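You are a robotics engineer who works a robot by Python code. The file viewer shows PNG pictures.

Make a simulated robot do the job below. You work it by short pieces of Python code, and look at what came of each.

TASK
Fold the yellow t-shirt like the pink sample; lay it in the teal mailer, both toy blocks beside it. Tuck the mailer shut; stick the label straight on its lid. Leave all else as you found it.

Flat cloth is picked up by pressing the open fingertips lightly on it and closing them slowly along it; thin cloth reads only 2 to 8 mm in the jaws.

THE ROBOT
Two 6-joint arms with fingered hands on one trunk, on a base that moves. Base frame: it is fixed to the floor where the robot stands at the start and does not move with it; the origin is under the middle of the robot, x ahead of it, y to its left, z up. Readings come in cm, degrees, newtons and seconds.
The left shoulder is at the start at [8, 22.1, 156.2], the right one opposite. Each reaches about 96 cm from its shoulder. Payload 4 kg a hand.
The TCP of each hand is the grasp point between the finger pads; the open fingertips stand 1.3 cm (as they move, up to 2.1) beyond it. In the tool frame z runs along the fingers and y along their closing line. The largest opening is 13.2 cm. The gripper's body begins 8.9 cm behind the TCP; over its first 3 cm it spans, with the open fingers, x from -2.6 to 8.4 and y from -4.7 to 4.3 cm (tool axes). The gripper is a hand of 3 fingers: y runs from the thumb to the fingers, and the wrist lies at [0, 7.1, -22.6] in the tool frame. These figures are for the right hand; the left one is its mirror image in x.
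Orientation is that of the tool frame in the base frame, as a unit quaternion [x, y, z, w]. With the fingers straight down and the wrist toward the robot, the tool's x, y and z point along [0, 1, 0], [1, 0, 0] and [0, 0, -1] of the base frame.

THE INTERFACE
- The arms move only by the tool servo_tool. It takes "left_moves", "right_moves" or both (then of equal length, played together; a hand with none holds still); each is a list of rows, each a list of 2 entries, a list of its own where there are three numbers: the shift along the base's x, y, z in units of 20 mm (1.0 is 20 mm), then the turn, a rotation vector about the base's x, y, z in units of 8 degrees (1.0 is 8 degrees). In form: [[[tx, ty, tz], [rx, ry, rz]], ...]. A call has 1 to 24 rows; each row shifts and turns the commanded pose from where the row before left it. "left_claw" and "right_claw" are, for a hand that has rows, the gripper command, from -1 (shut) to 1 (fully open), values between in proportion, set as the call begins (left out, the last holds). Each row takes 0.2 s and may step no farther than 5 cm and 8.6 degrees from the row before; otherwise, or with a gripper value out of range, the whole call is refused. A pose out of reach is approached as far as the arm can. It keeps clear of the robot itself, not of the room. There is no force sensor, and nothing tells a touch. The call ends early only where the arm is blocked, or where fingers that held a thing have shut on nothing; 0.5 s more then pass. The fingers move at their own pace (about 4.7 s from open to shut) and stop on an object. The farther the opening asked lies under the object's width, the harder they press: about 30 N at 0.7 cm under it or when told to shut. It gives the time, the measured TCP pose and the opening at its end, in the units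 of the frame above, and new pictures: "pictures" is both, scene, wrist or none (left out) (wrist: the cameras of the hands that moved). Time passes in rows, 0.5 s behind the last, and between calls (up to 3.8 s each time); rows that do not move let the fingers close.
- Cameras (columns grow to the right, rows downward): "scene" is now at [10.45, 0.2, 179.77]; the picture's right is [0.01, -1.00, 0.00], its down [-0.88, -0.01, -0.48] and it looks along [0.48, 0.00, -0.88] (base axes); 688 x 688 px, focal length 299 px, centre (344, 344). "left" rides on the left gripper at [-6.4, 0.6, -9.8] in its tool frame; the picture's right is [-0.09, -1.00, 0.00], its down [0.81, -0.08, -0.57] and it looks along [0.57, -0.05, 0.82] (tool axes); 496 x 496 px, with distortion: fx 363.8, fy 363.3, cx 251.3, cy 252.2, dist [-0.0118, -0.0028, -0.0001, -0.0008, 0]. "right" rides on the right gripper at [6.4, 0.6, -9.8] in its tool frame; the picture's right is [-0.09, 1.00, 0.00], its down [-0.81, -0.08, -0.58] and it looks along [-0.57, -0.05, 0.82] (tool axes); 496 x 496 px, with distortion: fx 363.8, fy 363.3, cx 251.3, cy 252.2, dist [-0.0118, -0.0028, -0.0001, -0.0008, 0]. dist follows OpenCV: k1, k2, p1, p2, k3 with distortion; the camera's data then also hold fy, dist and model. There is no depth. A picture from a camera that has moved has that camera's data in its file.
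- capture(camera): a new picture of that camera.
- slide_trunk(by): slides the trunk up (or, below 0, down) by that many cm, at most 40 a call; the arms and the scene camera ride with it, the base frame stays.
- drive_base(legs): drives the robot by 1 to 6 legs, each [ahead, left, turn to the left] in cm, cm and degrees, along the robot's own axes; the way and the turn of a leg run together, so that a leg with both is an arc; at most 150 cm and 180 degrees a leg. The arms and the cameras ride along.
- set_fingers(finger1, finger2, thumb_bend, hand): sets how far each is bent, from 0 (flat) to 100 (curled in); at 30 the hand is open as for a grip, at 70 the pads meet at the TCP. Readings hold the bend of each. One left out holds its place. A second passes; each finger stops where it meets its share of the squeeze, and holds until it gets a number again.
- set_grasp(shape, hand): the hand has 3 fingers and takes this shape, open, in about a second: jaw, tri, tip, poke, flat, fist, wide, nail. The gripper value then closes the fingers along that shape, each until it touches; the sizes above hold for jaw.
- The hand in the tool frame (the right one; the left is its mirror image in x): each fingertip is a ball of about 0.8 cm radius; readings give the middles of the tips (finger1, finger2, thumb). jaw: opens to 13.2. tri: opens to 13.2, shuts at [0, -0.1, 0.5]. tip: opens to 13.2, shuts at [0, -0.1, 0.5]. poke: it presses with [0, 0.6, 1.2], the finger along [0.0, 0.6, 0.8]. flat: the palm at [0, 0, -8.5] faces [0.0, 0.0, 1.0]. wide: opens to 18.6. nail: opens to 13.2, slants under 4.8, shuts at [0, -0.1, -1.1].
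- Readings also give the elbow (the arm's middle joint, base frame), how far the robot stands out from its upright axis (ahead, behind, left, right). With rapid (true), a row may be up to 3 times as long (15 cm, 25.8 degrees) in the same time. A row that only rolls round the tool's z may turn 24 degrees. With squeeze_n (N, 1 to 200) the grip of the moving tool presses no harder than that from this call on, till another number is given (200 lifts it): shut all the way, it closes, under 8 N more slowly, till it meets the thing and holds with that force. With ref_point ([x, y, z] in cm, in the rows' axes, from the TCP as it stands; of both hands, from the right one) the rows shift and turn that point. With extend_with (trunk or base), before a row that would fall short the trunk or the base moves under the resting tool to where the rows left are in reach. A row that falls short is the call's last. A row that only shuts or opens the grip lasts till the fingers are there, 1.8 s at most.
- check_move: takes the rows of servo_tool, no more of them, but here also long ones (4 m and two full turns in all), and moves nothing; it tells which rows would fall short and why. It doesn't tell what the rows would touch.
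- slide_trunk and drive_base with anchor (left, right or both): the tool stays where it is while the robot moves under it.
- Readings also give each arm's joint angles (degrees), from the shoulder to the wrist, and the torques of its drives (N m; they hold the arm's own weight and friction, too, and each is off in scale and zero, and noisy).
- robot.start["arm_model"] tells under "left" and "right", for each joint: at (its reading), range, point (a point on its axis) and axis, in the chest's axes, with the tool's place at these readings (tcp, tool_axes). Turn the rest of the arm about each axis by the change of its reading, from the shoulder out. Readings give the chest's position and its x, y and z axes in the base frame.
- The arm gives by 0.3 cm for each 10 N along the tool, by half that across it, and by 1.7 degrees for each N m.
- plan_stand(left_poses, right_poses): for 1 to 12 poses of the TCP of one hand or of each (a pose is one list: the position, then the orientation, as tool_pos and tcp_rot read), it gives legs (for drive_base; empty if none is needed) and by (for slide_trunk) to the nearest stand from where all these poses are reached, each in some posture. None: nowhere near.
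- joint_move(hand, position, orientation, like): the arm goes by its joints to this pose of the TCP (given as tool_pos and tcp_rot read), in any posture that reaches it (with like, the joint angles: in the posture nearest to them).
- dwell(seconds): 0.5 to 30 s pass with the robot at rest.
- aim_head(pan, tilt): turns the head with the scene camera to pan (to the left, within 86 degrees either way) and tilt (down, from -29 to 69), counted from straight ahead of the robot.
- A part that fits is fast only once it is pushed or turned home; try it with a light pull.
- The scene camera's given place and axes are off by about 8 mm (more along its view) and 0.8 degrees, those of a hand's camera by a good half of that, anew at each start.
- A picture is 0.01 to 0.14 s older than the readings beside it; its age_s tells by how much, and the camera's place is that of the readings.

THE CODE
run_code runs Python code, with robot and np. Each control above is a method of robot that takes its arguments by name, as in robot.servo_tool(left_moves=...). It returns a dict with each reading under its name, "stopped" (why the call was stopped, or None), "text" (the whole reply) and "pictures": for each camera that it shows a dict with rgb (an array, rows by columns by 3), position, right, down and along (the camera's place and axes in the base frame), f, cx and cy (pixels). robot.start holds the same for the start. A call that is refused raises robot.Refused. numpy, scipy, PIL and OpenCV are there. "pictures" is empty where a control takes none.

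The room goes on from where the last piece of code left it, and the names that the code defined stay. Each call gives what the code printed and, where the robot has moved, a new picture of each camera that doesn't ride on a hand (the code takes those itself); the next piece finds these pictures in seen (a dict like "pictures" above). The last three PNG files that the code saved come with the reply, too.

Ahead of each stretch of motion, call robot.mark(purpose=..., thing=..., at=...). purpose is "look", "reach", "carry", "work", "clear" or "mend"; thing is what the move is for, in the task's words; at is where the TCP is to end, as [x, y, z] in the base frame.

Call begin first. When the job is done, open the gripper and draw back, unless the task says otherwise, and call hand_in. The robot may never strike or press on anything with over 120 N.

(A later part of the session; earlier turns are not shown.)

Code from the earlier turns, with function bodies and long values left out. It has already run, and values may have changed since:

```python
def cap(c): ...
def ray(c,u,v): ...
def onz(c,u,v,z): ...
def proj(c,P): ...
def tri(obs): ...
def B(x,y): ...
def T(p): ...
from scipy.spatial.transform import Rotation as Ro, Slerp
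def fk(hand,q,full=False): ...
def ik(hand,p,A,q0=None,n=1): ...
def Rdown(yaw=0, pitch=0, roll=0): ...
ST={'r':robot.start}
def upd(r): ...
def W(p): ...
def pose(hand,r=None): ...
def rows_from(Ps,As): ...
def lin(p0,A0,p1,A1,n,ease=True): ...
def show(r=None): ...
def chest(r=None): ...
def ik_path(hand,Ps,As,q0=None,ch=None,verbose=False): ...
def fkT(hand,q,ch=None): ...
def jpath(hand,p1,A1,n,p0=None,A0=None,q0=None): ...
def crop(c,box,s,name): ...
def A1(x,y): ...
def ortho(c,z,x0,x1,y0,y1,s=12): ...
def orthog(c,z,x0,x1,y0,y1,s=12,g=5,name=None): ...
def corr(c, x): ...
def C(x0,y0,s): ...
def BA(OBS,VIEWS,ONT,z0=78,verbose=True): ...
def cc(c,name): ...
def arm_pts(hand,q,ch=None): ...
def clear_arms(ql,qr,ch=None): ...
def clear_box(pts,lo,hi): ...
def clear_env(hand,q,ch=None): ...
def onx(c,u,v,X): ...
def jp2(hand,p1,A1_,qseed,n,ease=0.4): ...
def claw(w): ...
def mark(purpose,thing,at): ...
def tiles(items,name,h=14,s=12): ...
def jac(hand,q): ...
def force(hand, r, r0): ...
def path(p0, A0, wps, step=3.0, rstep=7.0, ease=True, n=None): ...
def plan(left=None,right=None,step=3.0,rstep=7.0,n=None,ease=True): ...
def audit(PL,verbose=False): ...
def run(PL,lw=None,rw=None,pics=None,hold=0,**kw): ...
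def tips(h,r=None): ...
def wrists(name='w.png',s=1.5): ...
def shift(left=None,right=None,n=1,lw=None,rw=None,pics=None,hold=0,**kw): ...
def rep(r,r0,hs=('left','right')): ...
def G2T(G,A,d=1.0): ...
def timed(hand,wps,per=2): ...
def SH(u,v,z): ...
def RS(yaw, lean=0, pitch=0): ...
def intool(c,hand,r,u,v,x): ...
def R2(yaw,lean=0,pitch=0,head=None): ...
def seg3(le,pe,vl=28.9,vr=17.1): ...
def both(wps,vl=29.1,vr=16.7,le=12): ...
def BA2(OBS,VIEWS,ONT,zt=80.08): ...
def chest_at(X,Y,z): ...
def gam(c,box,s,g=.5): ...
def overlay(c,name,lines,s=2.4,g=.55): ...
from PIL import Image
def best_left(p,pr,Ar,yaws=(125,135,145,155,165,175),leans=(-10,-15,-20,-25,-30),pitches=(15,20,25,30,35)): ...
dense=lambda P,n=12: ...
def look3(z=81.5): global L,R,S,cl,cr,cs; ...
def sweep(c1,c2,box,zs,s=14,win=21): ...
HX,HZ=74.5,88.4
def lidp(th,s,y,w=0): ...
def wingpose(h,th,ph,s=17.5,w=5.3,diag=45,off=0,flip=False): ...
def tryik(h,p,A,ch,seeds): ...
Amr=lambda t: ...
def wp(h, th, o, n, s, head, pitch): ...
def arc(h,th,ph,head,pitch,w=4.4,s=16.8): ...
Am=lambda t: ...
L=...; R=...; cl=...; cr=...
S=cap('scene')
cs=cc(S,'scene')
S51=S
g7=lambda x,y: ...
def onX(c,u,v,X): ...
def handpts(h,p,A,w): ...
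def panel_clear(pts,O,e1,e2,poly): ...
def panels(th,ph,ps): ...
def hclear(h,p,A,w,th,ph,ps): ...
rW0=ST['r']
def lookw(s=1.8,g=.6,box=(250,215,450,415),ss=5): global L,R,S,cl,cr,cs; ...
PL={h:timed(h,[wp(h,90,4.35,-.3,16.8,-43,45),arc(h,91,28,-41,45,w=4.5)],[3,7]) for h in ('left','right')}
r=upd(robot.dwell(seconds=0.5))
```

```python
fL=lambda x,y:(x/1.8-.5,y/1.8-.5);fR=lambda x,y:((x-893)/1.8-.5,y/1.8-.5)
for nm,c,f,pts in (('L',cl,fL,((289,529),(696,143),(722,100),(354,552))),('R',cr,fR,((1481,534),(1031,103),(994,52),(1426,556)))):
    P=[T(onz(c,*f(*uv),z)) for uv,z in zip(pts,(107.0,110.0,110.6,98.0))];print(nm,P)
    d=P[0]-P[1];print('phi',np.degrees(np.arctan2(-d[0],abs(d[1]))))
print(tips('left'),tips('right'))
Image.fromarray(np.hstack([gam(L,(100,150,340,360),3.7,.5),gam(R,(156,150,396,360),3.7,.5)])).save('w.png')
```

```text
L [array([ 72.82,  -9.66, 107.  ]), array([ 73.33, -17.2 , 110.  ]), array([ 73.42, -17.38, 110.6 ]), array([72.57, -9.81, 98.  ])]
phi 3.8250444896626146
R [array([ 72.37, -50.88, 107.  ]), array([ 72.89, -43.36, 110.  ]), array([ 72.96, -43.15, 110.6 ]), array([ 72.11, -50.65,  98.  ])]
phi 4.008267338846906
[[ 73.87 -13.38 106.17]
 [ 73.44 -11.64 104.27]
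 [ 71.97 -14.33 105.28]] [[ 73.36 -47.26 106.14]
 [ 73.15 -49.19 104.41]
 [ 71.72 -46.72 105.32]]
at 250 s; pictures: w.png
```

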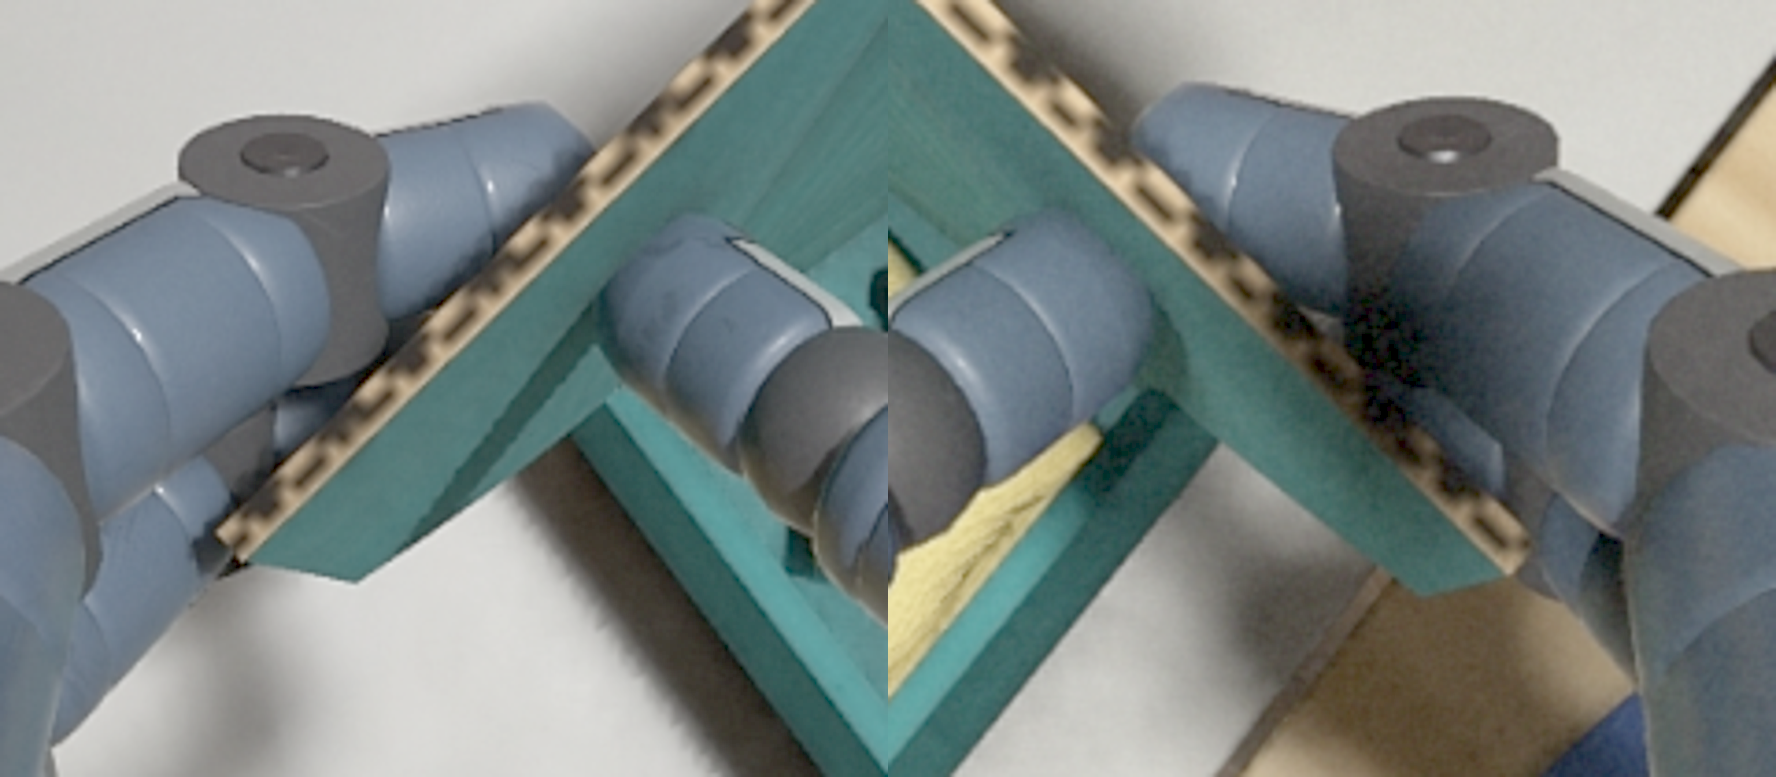

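```python
CR={'left':np.array([73.4,-17.15,0]),'right':np.array([72.95,-43.45,0])}
def swing(h,dphi,dhead,n,dx=0,c=None):
    sg=1 if h=='left' else -1;p0,A0=pose(h);c=(CR[h] if c is None else c).copy();c[2]=p0[2]
    m=p0+A0[:,2]*.4;Ps=[];As=[]
    for t in np.linspace(0,1,n+1):
        Rp=Ro.from_euler('z',sg*dphi*t,degrees=True).as_matrix();Rh=Ro.from_euler('z',sg*dhead*t,degrees=True).as_matrix()
        A=Rh@A0;Ps.append(c+Rp@(m-c)+[dx*t,0,0]-A[:,2]*.4);As.append(A)
    return Ps,As
PL={h:swing(h,30,36,8,dx=1.0) for h in ('left','right')}
Q=audit(PL)
mark('work','wings of the teal mailer',PL['left'][0][-1])
r=run(PL,squeeze_n=10);print(r['stopped']);rep(r,rW0)
print(r['left_fingertips'],r['right_fingertips'])
lookw()
```

```text
left n 8 ikerr 0.0 qend [  4.   5.   0.  97.  49. -71.  61.] maxdq 5.0 env {'lid': 2.0, 'wingL': -0.7, 'wingLlow': 8.8, 'wingR': 25.4, 'wallL': 15.5, 'wallR': 31.9, 'wallF': 23.8, 'wallB': 15.6, 'shelf': 20.7}
right n 8 ikerr 0.0 qend [  4.   5.   0.  97.  50. -72.  60.] maxdq 5.0 env {'lid': 2.3, 'wingL': 26.1, 'wingLlow': 29.4, 'wingR': -0.1, 'wallL': 32.5, 'wallR': 15.6, 'wallF': 23.7, 'wallB': 15.8, 'shelf': 36.0}
arms 24.0
None
left [ 71.71 -13.87 105.61] F [ 2.28 -3.62  0.76] bend [73.0, 67.0, 66.0] w 1.0 tipz [106.33 104.37 105.36]
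right [ 71.23 -46.65 105.65] F [2.33 4.1  1.96] bend [72.0, 64.0, 67.0] w 0.84 tipz [106.2  104.34 105.47]
[[-1.22, 0.07, 0.2], [1.19, 1.38, 0.58], [0.0, -1.61, 0.33]] [[1.24, 0.28, 0.47], [-1.23, 1.71, 0.63], [0.04, -1.19, 0.29]]
at 252 s; pictures: scene, w.png, s.png
```

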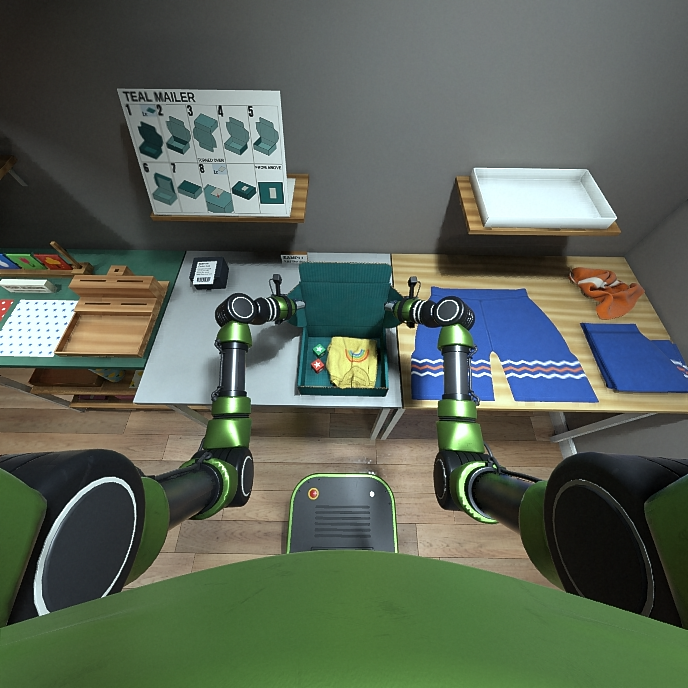

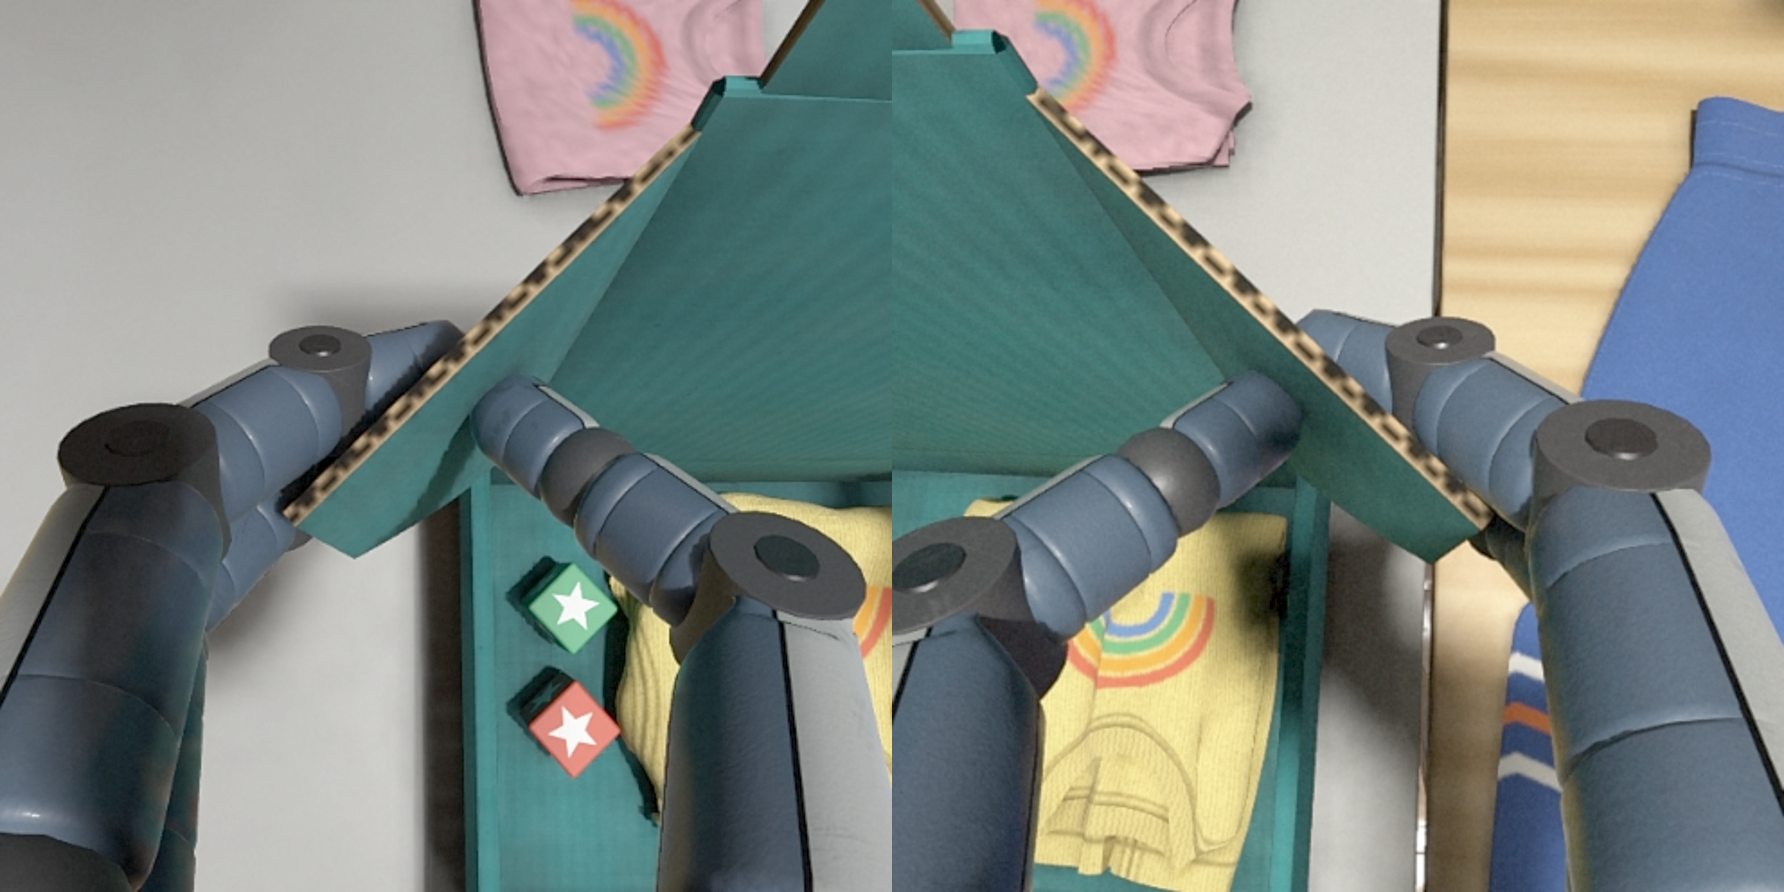

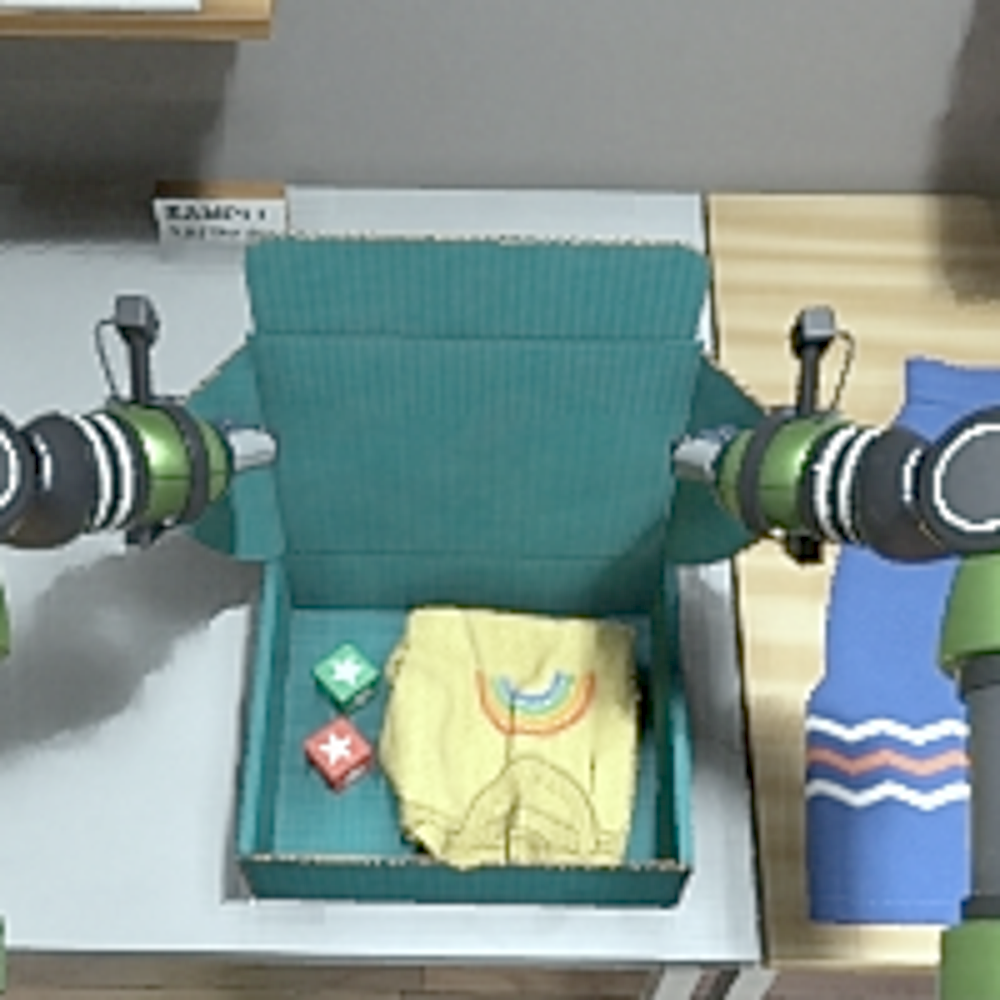

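```python
def wingmeas(ptsL,ptsR):
    out={}
    for nm,c,f,pts in (('left',cl,fL,ptsL),('right',cr,fR,ptsR)):
        P=[T(onz(c,*f(*uv),z)) for uv,z in zip(pts,(107.1,110.0))];d=P[0]-P[1];sg=1 if nm=='left' else -1
        print(nm,P,'len',np.hypot(*d[:2]).round(2),'phi',np.degrees(np.arctan2(-d[0],sg*d[1])).round(1));out[nm]=P
    return out
m=wingmeas(((287,518),(697,128)),((1488,522),(1034,95)))
print('hinge',T(onz(cl,*fL(491,478),88.3)),T(onz(cr,*fR(1297,485),88.3)))
print(tips('left'),tips('right'))
```

```text
left [array([ 69.92, -11.16, 107.1 ]), array([ 74.84, -17.09, 110.  ])] len 7.7 phi 39.7
right [array([ 69.57, -49.42, 107.1 ]), array([ 74.4 , -43.51, 110.  ])] len 7.63 phi 39.2
hinge [ 72.99 -16.77  88.3 ] [ 72.48 -43.86  88.3 ]
[[ 72.72 -13.9  106.33]
 [ 71.41 -12.45 104.37]
 [ 71.79 -15.5  105.36]] [[ 72.46 -46.8  106.2 ]
 [ 70.98 -48.4  104.34]
 [ 71.34 -45.44 105.47]]
at 252 s; pictures: none, as the robot has not moved
```

```python
HXs={'left':73.6,'right':73.15}
PL={h:timed(h,[arc(h,93,62,6,45,w=4.0,s=17.0),arc(h,93,85,15,45,w=3.95,s=17.0),arc(h,93,107,24,45,w=3.9,s=17.0)],[3,3,3]) for h in ('left','right')}
for (p,A),ph in zip(list(zip(*PL['left']))[::3],(40,62,85,107)): print(p.round(1),hclear('left',p,A,.6,93,ph,0))
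Q=audit(PL)
mark('work','wings of the teal mailer',PL['left'][0][-1])
r=run(PL);print(r['stopped']);rep(r,rW0)
print(r['left_fingertips'],r['right_fingertips'])
lookw()
```

```text
[ 71.7 -13.9 105.6] {'lid': (3.6, 2.4, 8.0), 'wL': (-0.5, -0.3, 5.5), 'box': 15.6}
[ 70.6 -15.3 105.9] {'lid': (3.2, 2.6, 8.4), 'wL': (-0.5, -0.0, 5.3), 'box': 15.6}
[ 70.3 -16.9 105.9] {'lid': (2.8, 2.7, 8.5), 'wL': (-0.2, 0.1, 4.9), 'box': 15.6}
[ 70.5 -18.4 105.9] {'lid': (2.5, 2.3, 8.2), 'wL': (0.0, 0.2, 4.8), 'box': 15.6}
left n 9 ikerr 0.0 qend [-15.   2.   0. 101.  12. -47. 108.] maxdq 6.0 env {'lid': 1.7, 'wingL': 0.5, 'wingLlow': 9.1, 'wingR': 19.4, 'wallL': 15.6, 'wallR': 27.6, 'wallF': 22.9, 'wallB': 15.7, 'shelf': 22.3}
right n 9 ikerr 0.0 qend [-15.   2.   0. 101.  13. -47. 108.] maxdq 6.0 env {'lid': 2.2, 'wingL': 20.1, 'wingLlow': 24.4, 'wingR': 1.0, 'wallL': 28.2, 'wallR': 15.7, 'wallF': 22.7, 'wallB': 15.9, 'shelf': 31.9}
arms 8.3
None
left [ 70.56 -18.26 105.8 ] F [10.4   0.41 -7.06] bend [72.0, 71.0, 68.0] w 0.44 tipz [106.37 104.69 105.61]
right [ 70.05 -42.47 105.81] F [10.28 -0.98 -5.59] bend [71.0, 68.0, 69.0] w 0.52 tipz [106.36 104.72 105.49]
[[-1.2, 0.26, 0.4], [1.21, 0.61, 0.36], [0.0, -1.15, 0.27]] [[1.19, 0.53, 0.42], [-1.08, 1.2, 0.46], [-0.07, -0.86, 0.38]]
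at 254 s; pictures: scene, w.png, s.png
```

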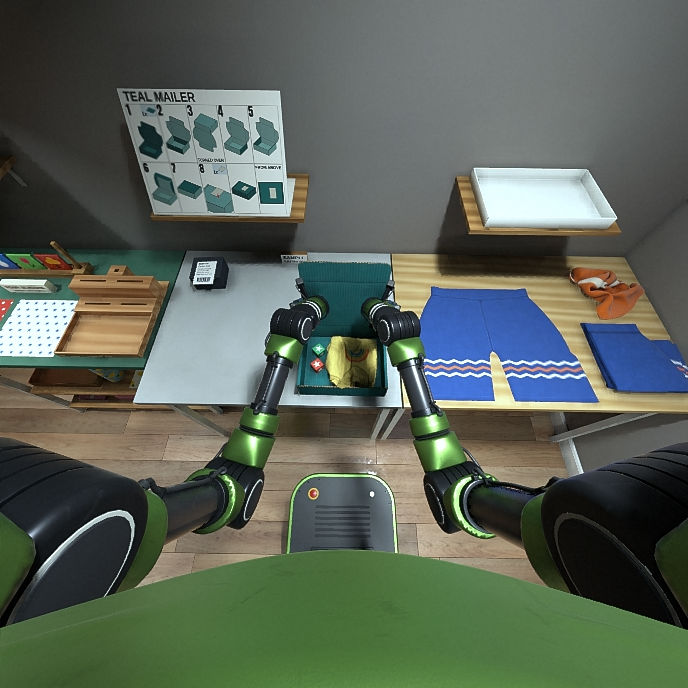

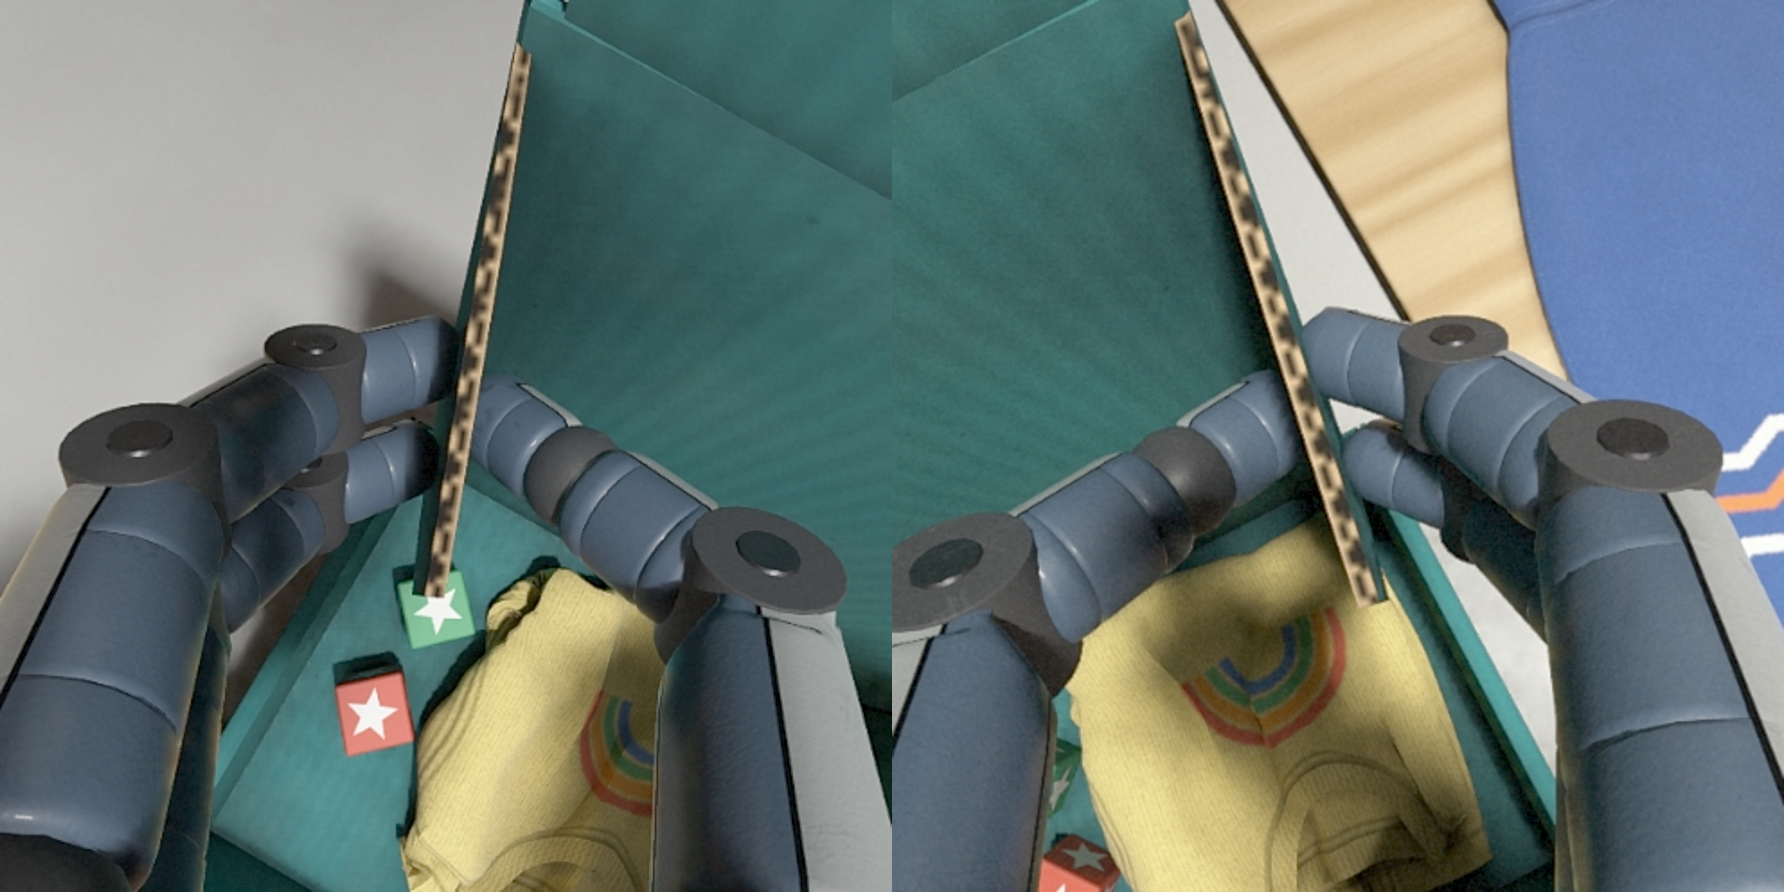

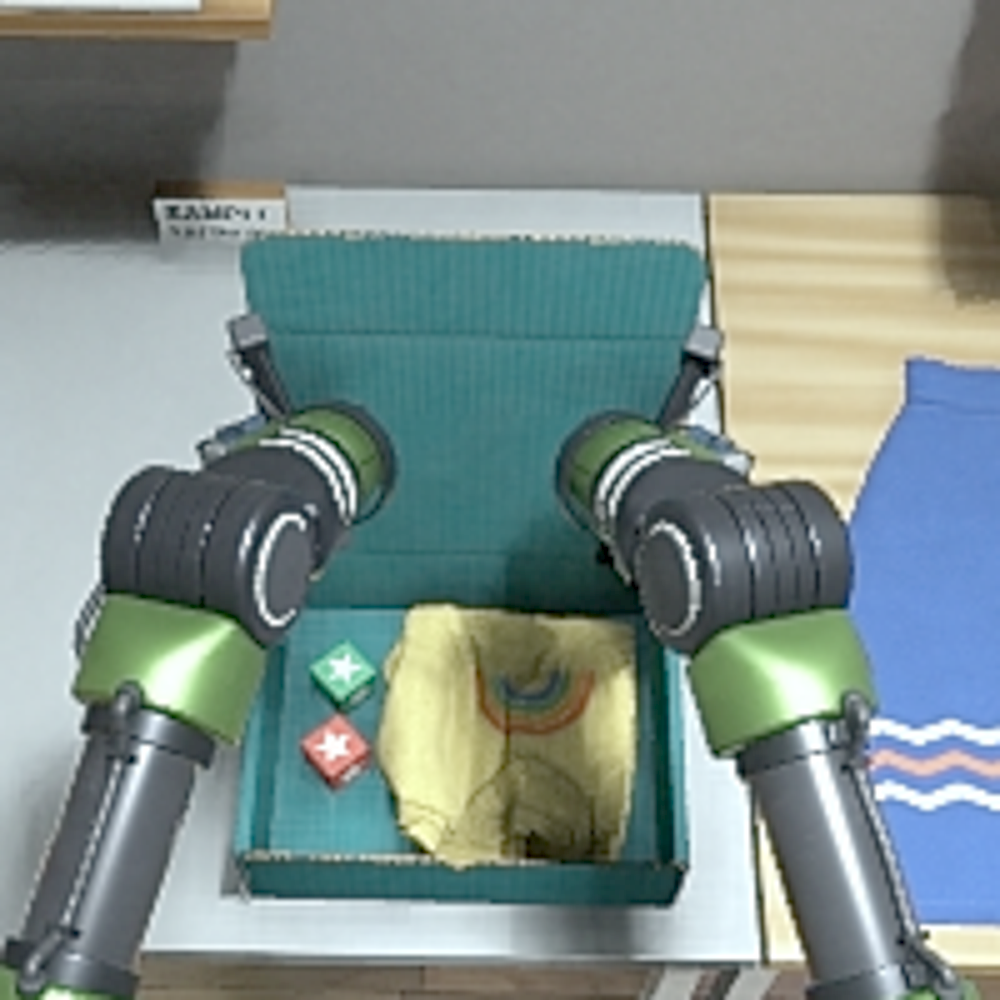

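```python
m=wingmeas(((436,597),(524,50)),((1367,604),(1185,20)))
print(tips('left'),tips('right'))
def wl_(h,th,ph,lead,w=3.9,s=17.0,diag=45):
    # hand rigid with the lid; lead = turn about the crease beyond the wing's plane
    sg=1 if h=='left' else -1
    p,A=arc(h,90,ph,ph-90+lead,diag,w=w,s=s)
    Ry=Ro.from_euler('y',th-90,degrees=True).as_matrix();H=np.array([HXs[h],0,HZ])
    return H+Ry@(p-H),Ry@A
print(wl_('left',93,107,7,diag=48),pose('left'))
ths=np.linspace(93,48,13)[1:]
PL={}
for h in ('left','right'):
    p0,A0=pose(h);W_=[wl_(h,t,np.interp(t,[48,70,93],[98,101,107]),np.interp(t,[48,93],[2,7]),diag=np.interp(t,[48,93],[44,48])) for t in ths]
    PL[h]=([p0]+[w[0] for w in W_],[A0]+[w[1] for w in W_])
Q=audit(PL);print(Q['left'].round()[::2])
for t,p,A in list(zip(ths,PL['left'][0][1:],PL['left'][1][1:]))[2::3]: print(round(t),p.round(1),hclear('left',p,A,.5,t,99,0))
r=robot.check_move(left_moves=rows_from(*PL['left']),right_moves=rows_from(*PL['right']));print(r['text'][:200])
```

```text
left [array([ 67.65, -19.5 , 107.1 ]), array([ 74.83, -16.81, 110.  ])] len 7.67 phi 110.6
right [array([ 66.97, -41.92, 107.1 ]), array([ 74.47, -43.52, 110.  ])] len 7.67 phi 102.0
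[[ 71.48 -17.55 106.37]
 [ 69.77 -17.95 104.69]
 [ 71.22 -19.22 105.61]] [[ 70.86 -43.43 106.36]
 [ 69.15 -43.38 104.72]
 [ 70.61 -41.78 105.49]]
(array([ 70.48, -18.43, 105.89]), array([[-0.65, -0.41,  0.64],
       [-0.27,  0.91,  0.3 ],
       [-0.71,  0.02, -0.7 ]])) (array([ 70.56, -18.26, 105.8 ]), array([[-0.64, -0.42,  0.65],
       [-0.3 ,  0.91,  0.3 ],
       [-0.71, -0.  , -0.7 ]]))
left n 12 ikerr 0.0 qend [-15. -17.   0.  80. 145. -33. -51.] maxdq 28.0 env {'lid': 1.6, 'wingL': 1.9, 'wingLlow': 9.6, 'wingR': 19.5, 'wallL': 7.9, 'wallR': 22.4, 'wallF': 7.7, 'wallB': 16.0, 'shelf': 23.4}
right n 12 ikerr 0.0 qend [-14. -18.   0.  81. 144. -33. -51.] maxdq 27.0 env {'lid': 2.1, 'wingL': 20.3, 'wingLlow': 24.5, 'wingR': 2.2, 'wallL': 23.2, 'wallR': 8.0, 'wallF': 7.8, 'wallB': 16.1, 'shelf': 32.0}
arms 8.5
[[-15.   2.   0. 101.  11. -46. 109.]
 [-16.  -4.   0. 103.  16. -38. 101.]
 [-16. -10.   0. 104.  25. -27.  88.]
 [-15. -15.   0. 101.  47. -18.  61.]
 [-15. -17.   0.  97.  92. -14.  12.]
 [-15. -18.   0.  90. 130. -21. -31.]
 [-15. -17.   0.  80. 145. -33. -51.]]
82 [ 67.1 -18.2 104.9] {'lid': (2.4, 2.5, 8.2), 'wL': (-0.4, 0.4, 4.9), 'box': 14.5}
70 [ 63.9 -18.  103.3] {'lid': (2.3, 2.6, 8.1), 'wL': (-0.1, 0.2, 4.9), 'box': 12.9}
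59 [ 61.2 -17.9 101.2] {'lid': (2.3, 2.7, 8.1), 'wL': (0.0, 0.1, 4.9), 'box': 10.7}
48 [ 58.9 -17.7  98.5] {'lid': (2.2, 2.7, 8.0), 'wL': (0.2, 0.0, 4.9), 'box': 7.8}
every row is in reach
left fingertips at the last pose, as now bent (base frame): [[61.0, 9.8, 99.6], [60.9, 9.7, 97.2], [61.8, 8.3, 98.6]]
right fingertips at the last pose, as now bent (base frame):
at 254 s; pictures: scene
```

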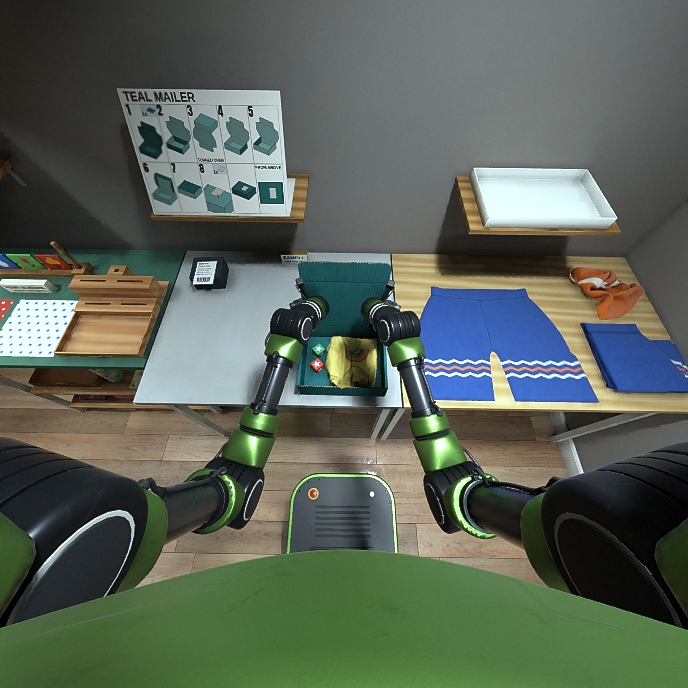

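```python
ths=np.linspace(93,48,17)[1:]
PL={}
for h in ('left','right'):
    p0,A0=pose(h);W_=[wl_(h,t,np.interp(t,[48,70,93],[100,103,107]),np.interp(t,[48,72,93],[-6,-6,7]),diag=np.interp(t,[48,93],[42,48])) for t in ths]
    PL[h]=([p0]+[w[0]+[0,.15,0] for w in W_],[A0]+[w[1] for w in W_])
Q=audit(PL);print(Q['left'].round()[::4])
r=robot.check_move(left_moves=rows_from(*PL['left']),right_moves=rows_from(*PL['right']));print(r['text'][:60])
if r['text'].startswith('every row'):
    mark('work','lid of the teal mailer',PL['left'][0][-1])
    r=run(PL);print(r['stopped']);show();print(PL['left'][0][-1],PL['right'][0][-1])
    print(r['left_fingertips'],r['right_fingertips'])
    lookw(box=(250,260,450,440))
```

```text
left n 16 ikerr 0.0 qend [-10. -18.   0.  83. 125. -34. -36.] maxdq 12.0 env {'lid': 1.6, 'wingL': 1.9, 'wingLlow': 9.6, 'wingR': 19.5, 'wallL': 8.2, 'wallR': 22.9, 'wallF': 8.0, 'wallB': 16.0, 'shelf': 23.4}
right n 16 ikerr 0.0 qend [-10. -19.   0.  84. 125. -34. -36.] maxdq 12.0 env {'lid': 2.1, 'wingL': 20.3, 'wingLlow': 24.4, 'wingR': 2.2, 'wallL': 23.3, 'wallR': 8.2, 'wallF': 8.2, 'wallB': 16.1, 'shelf': 32.0}
arms 8.5
[[-15.   2.   0. 101.  11. -46. 109.]
 [-13.  -8.   0. 104.  29. -36.  84.]
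 [-10. -15.   0. 102.  58. -31.  46.]
 [-10. -18.   0.  95.  93. -26.   4.]
 [-10. -18.   0.  83. 125. -34. -36.]]
every row is in reach
left fingertips at the last pose, as n
None
t 258.2 base [  7.06 -30.27] 25.1 chest z 155.18
left [ 58.78 -17.7   98.66] z [ 0.99  0.04 -0.11] y [-0.05  1.   -0.05] w 0.64 q [-9.6, -18.5, 0.0, 84.0, 124.4, -34.3, -35.2]
right [ 58.35 -42.61  98.64] z [ 0.99 -0.04 -0.11] y [-0.05 -1.   -0.05] w 0.64 q [-9.8, -18.9, 0.0, 84.1, 125.0, -34.8, -35.7]
[ 58.92 -17.7   98.51] [ 58.47 -42.65  98.51]
[[-1.25, 0.49, 0.35], [1.09, 0.34, 0.32], [0.01, -1.31, 0.24]] [[1.19, 0.53, 0.42], [-1.21, 0.81, 0.34], [0.01, -1.15, 0.41]]
at 258 s; pictures: scene, w.png, s.png
```

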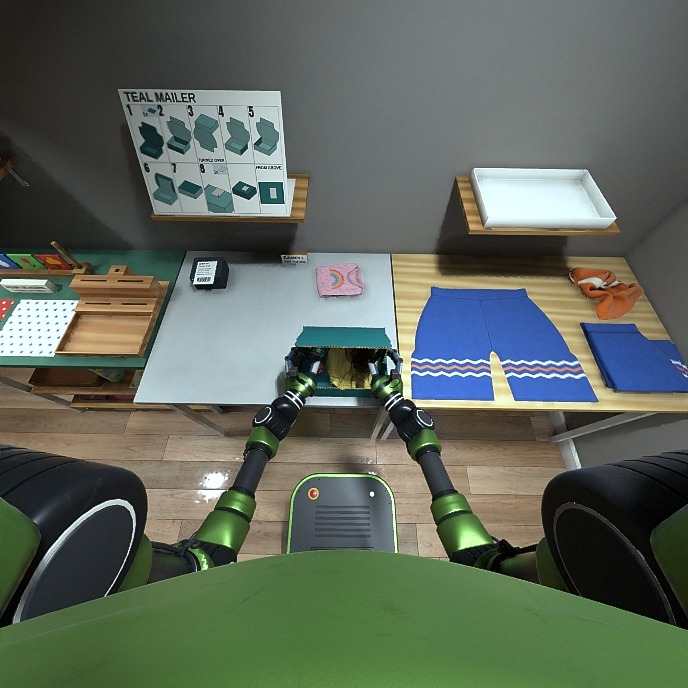

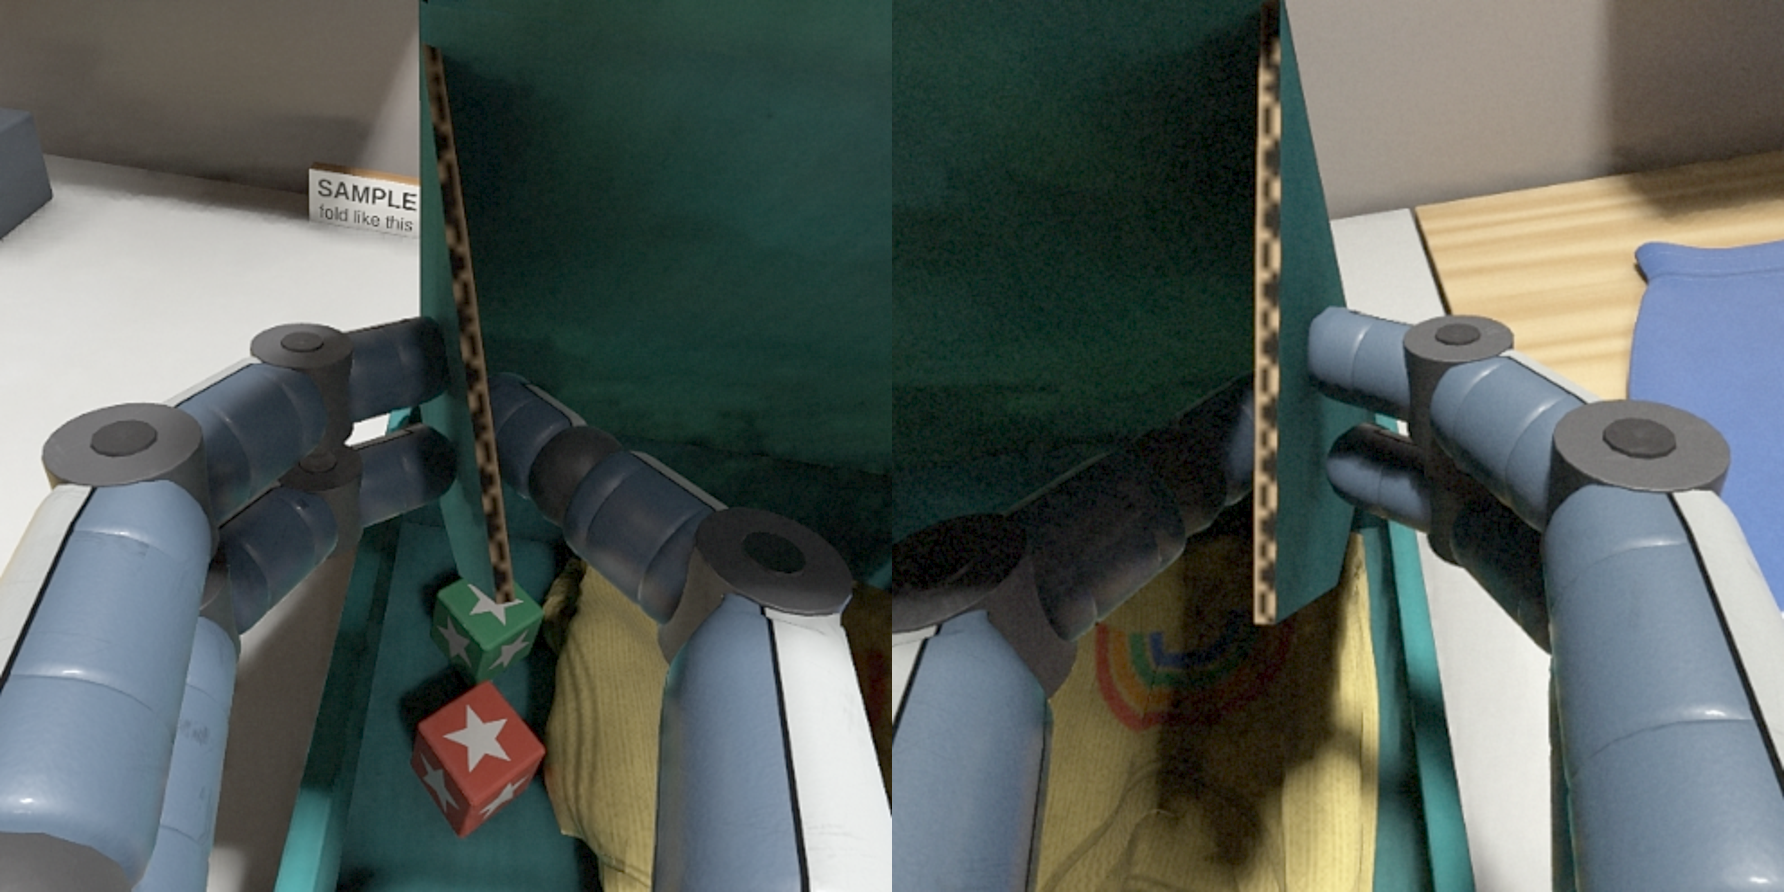

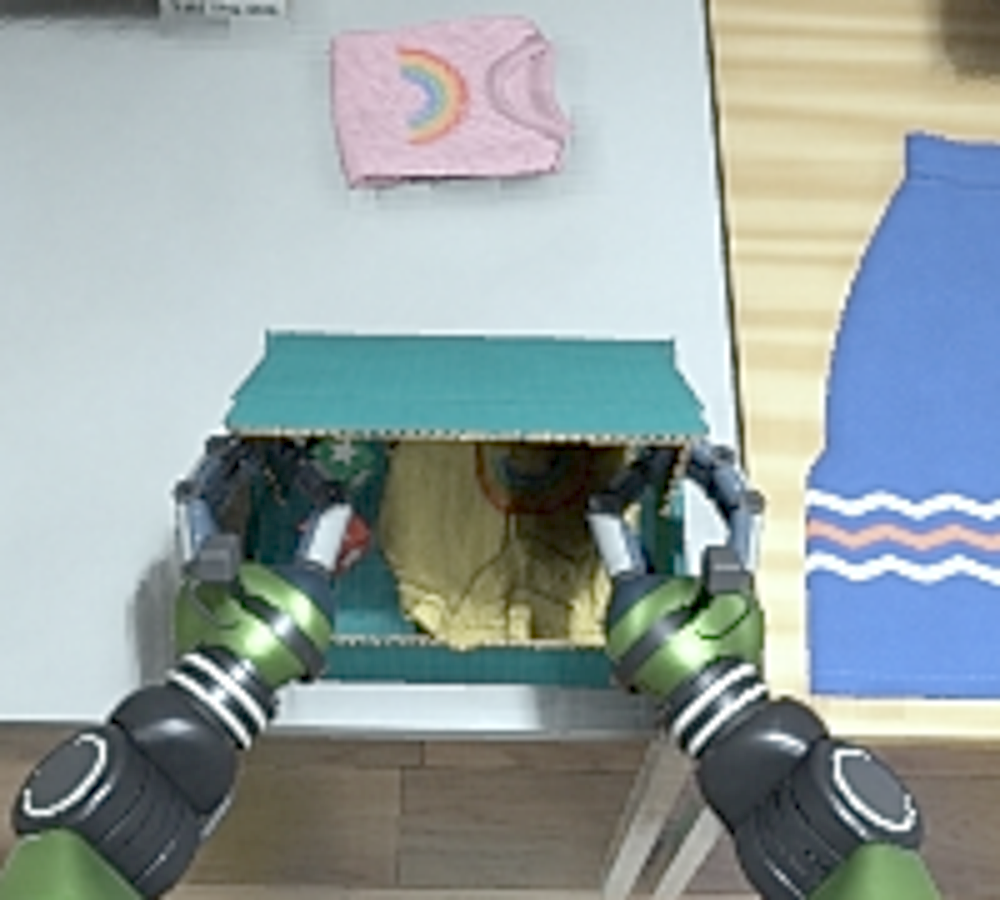

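```python
Lp,Rp,Sp=L,R,S
mark('clear','wings of the teal mailer',pose('left')[0])
r=shift(left=(0,0,0),right=(0,0,0),n=1,lw=3.2,rw=3.2,hold=2);print(r['stopped'],r['left_gripper_width'],r['right_gripper_width'])
lookw(box=(250,260,450,440))
Image.fromarray(np.hstack([orthog(cc(Sp,'scene'),88.25,46,80,-48,-12,22,g=2),orthog(cs,88.25,46,80,-48,-12,22,g=2)])).save('o.png')
```

```text
None 3.12 3.12
at 261 s; pictures: scene, w.png, s.png, o.png
```

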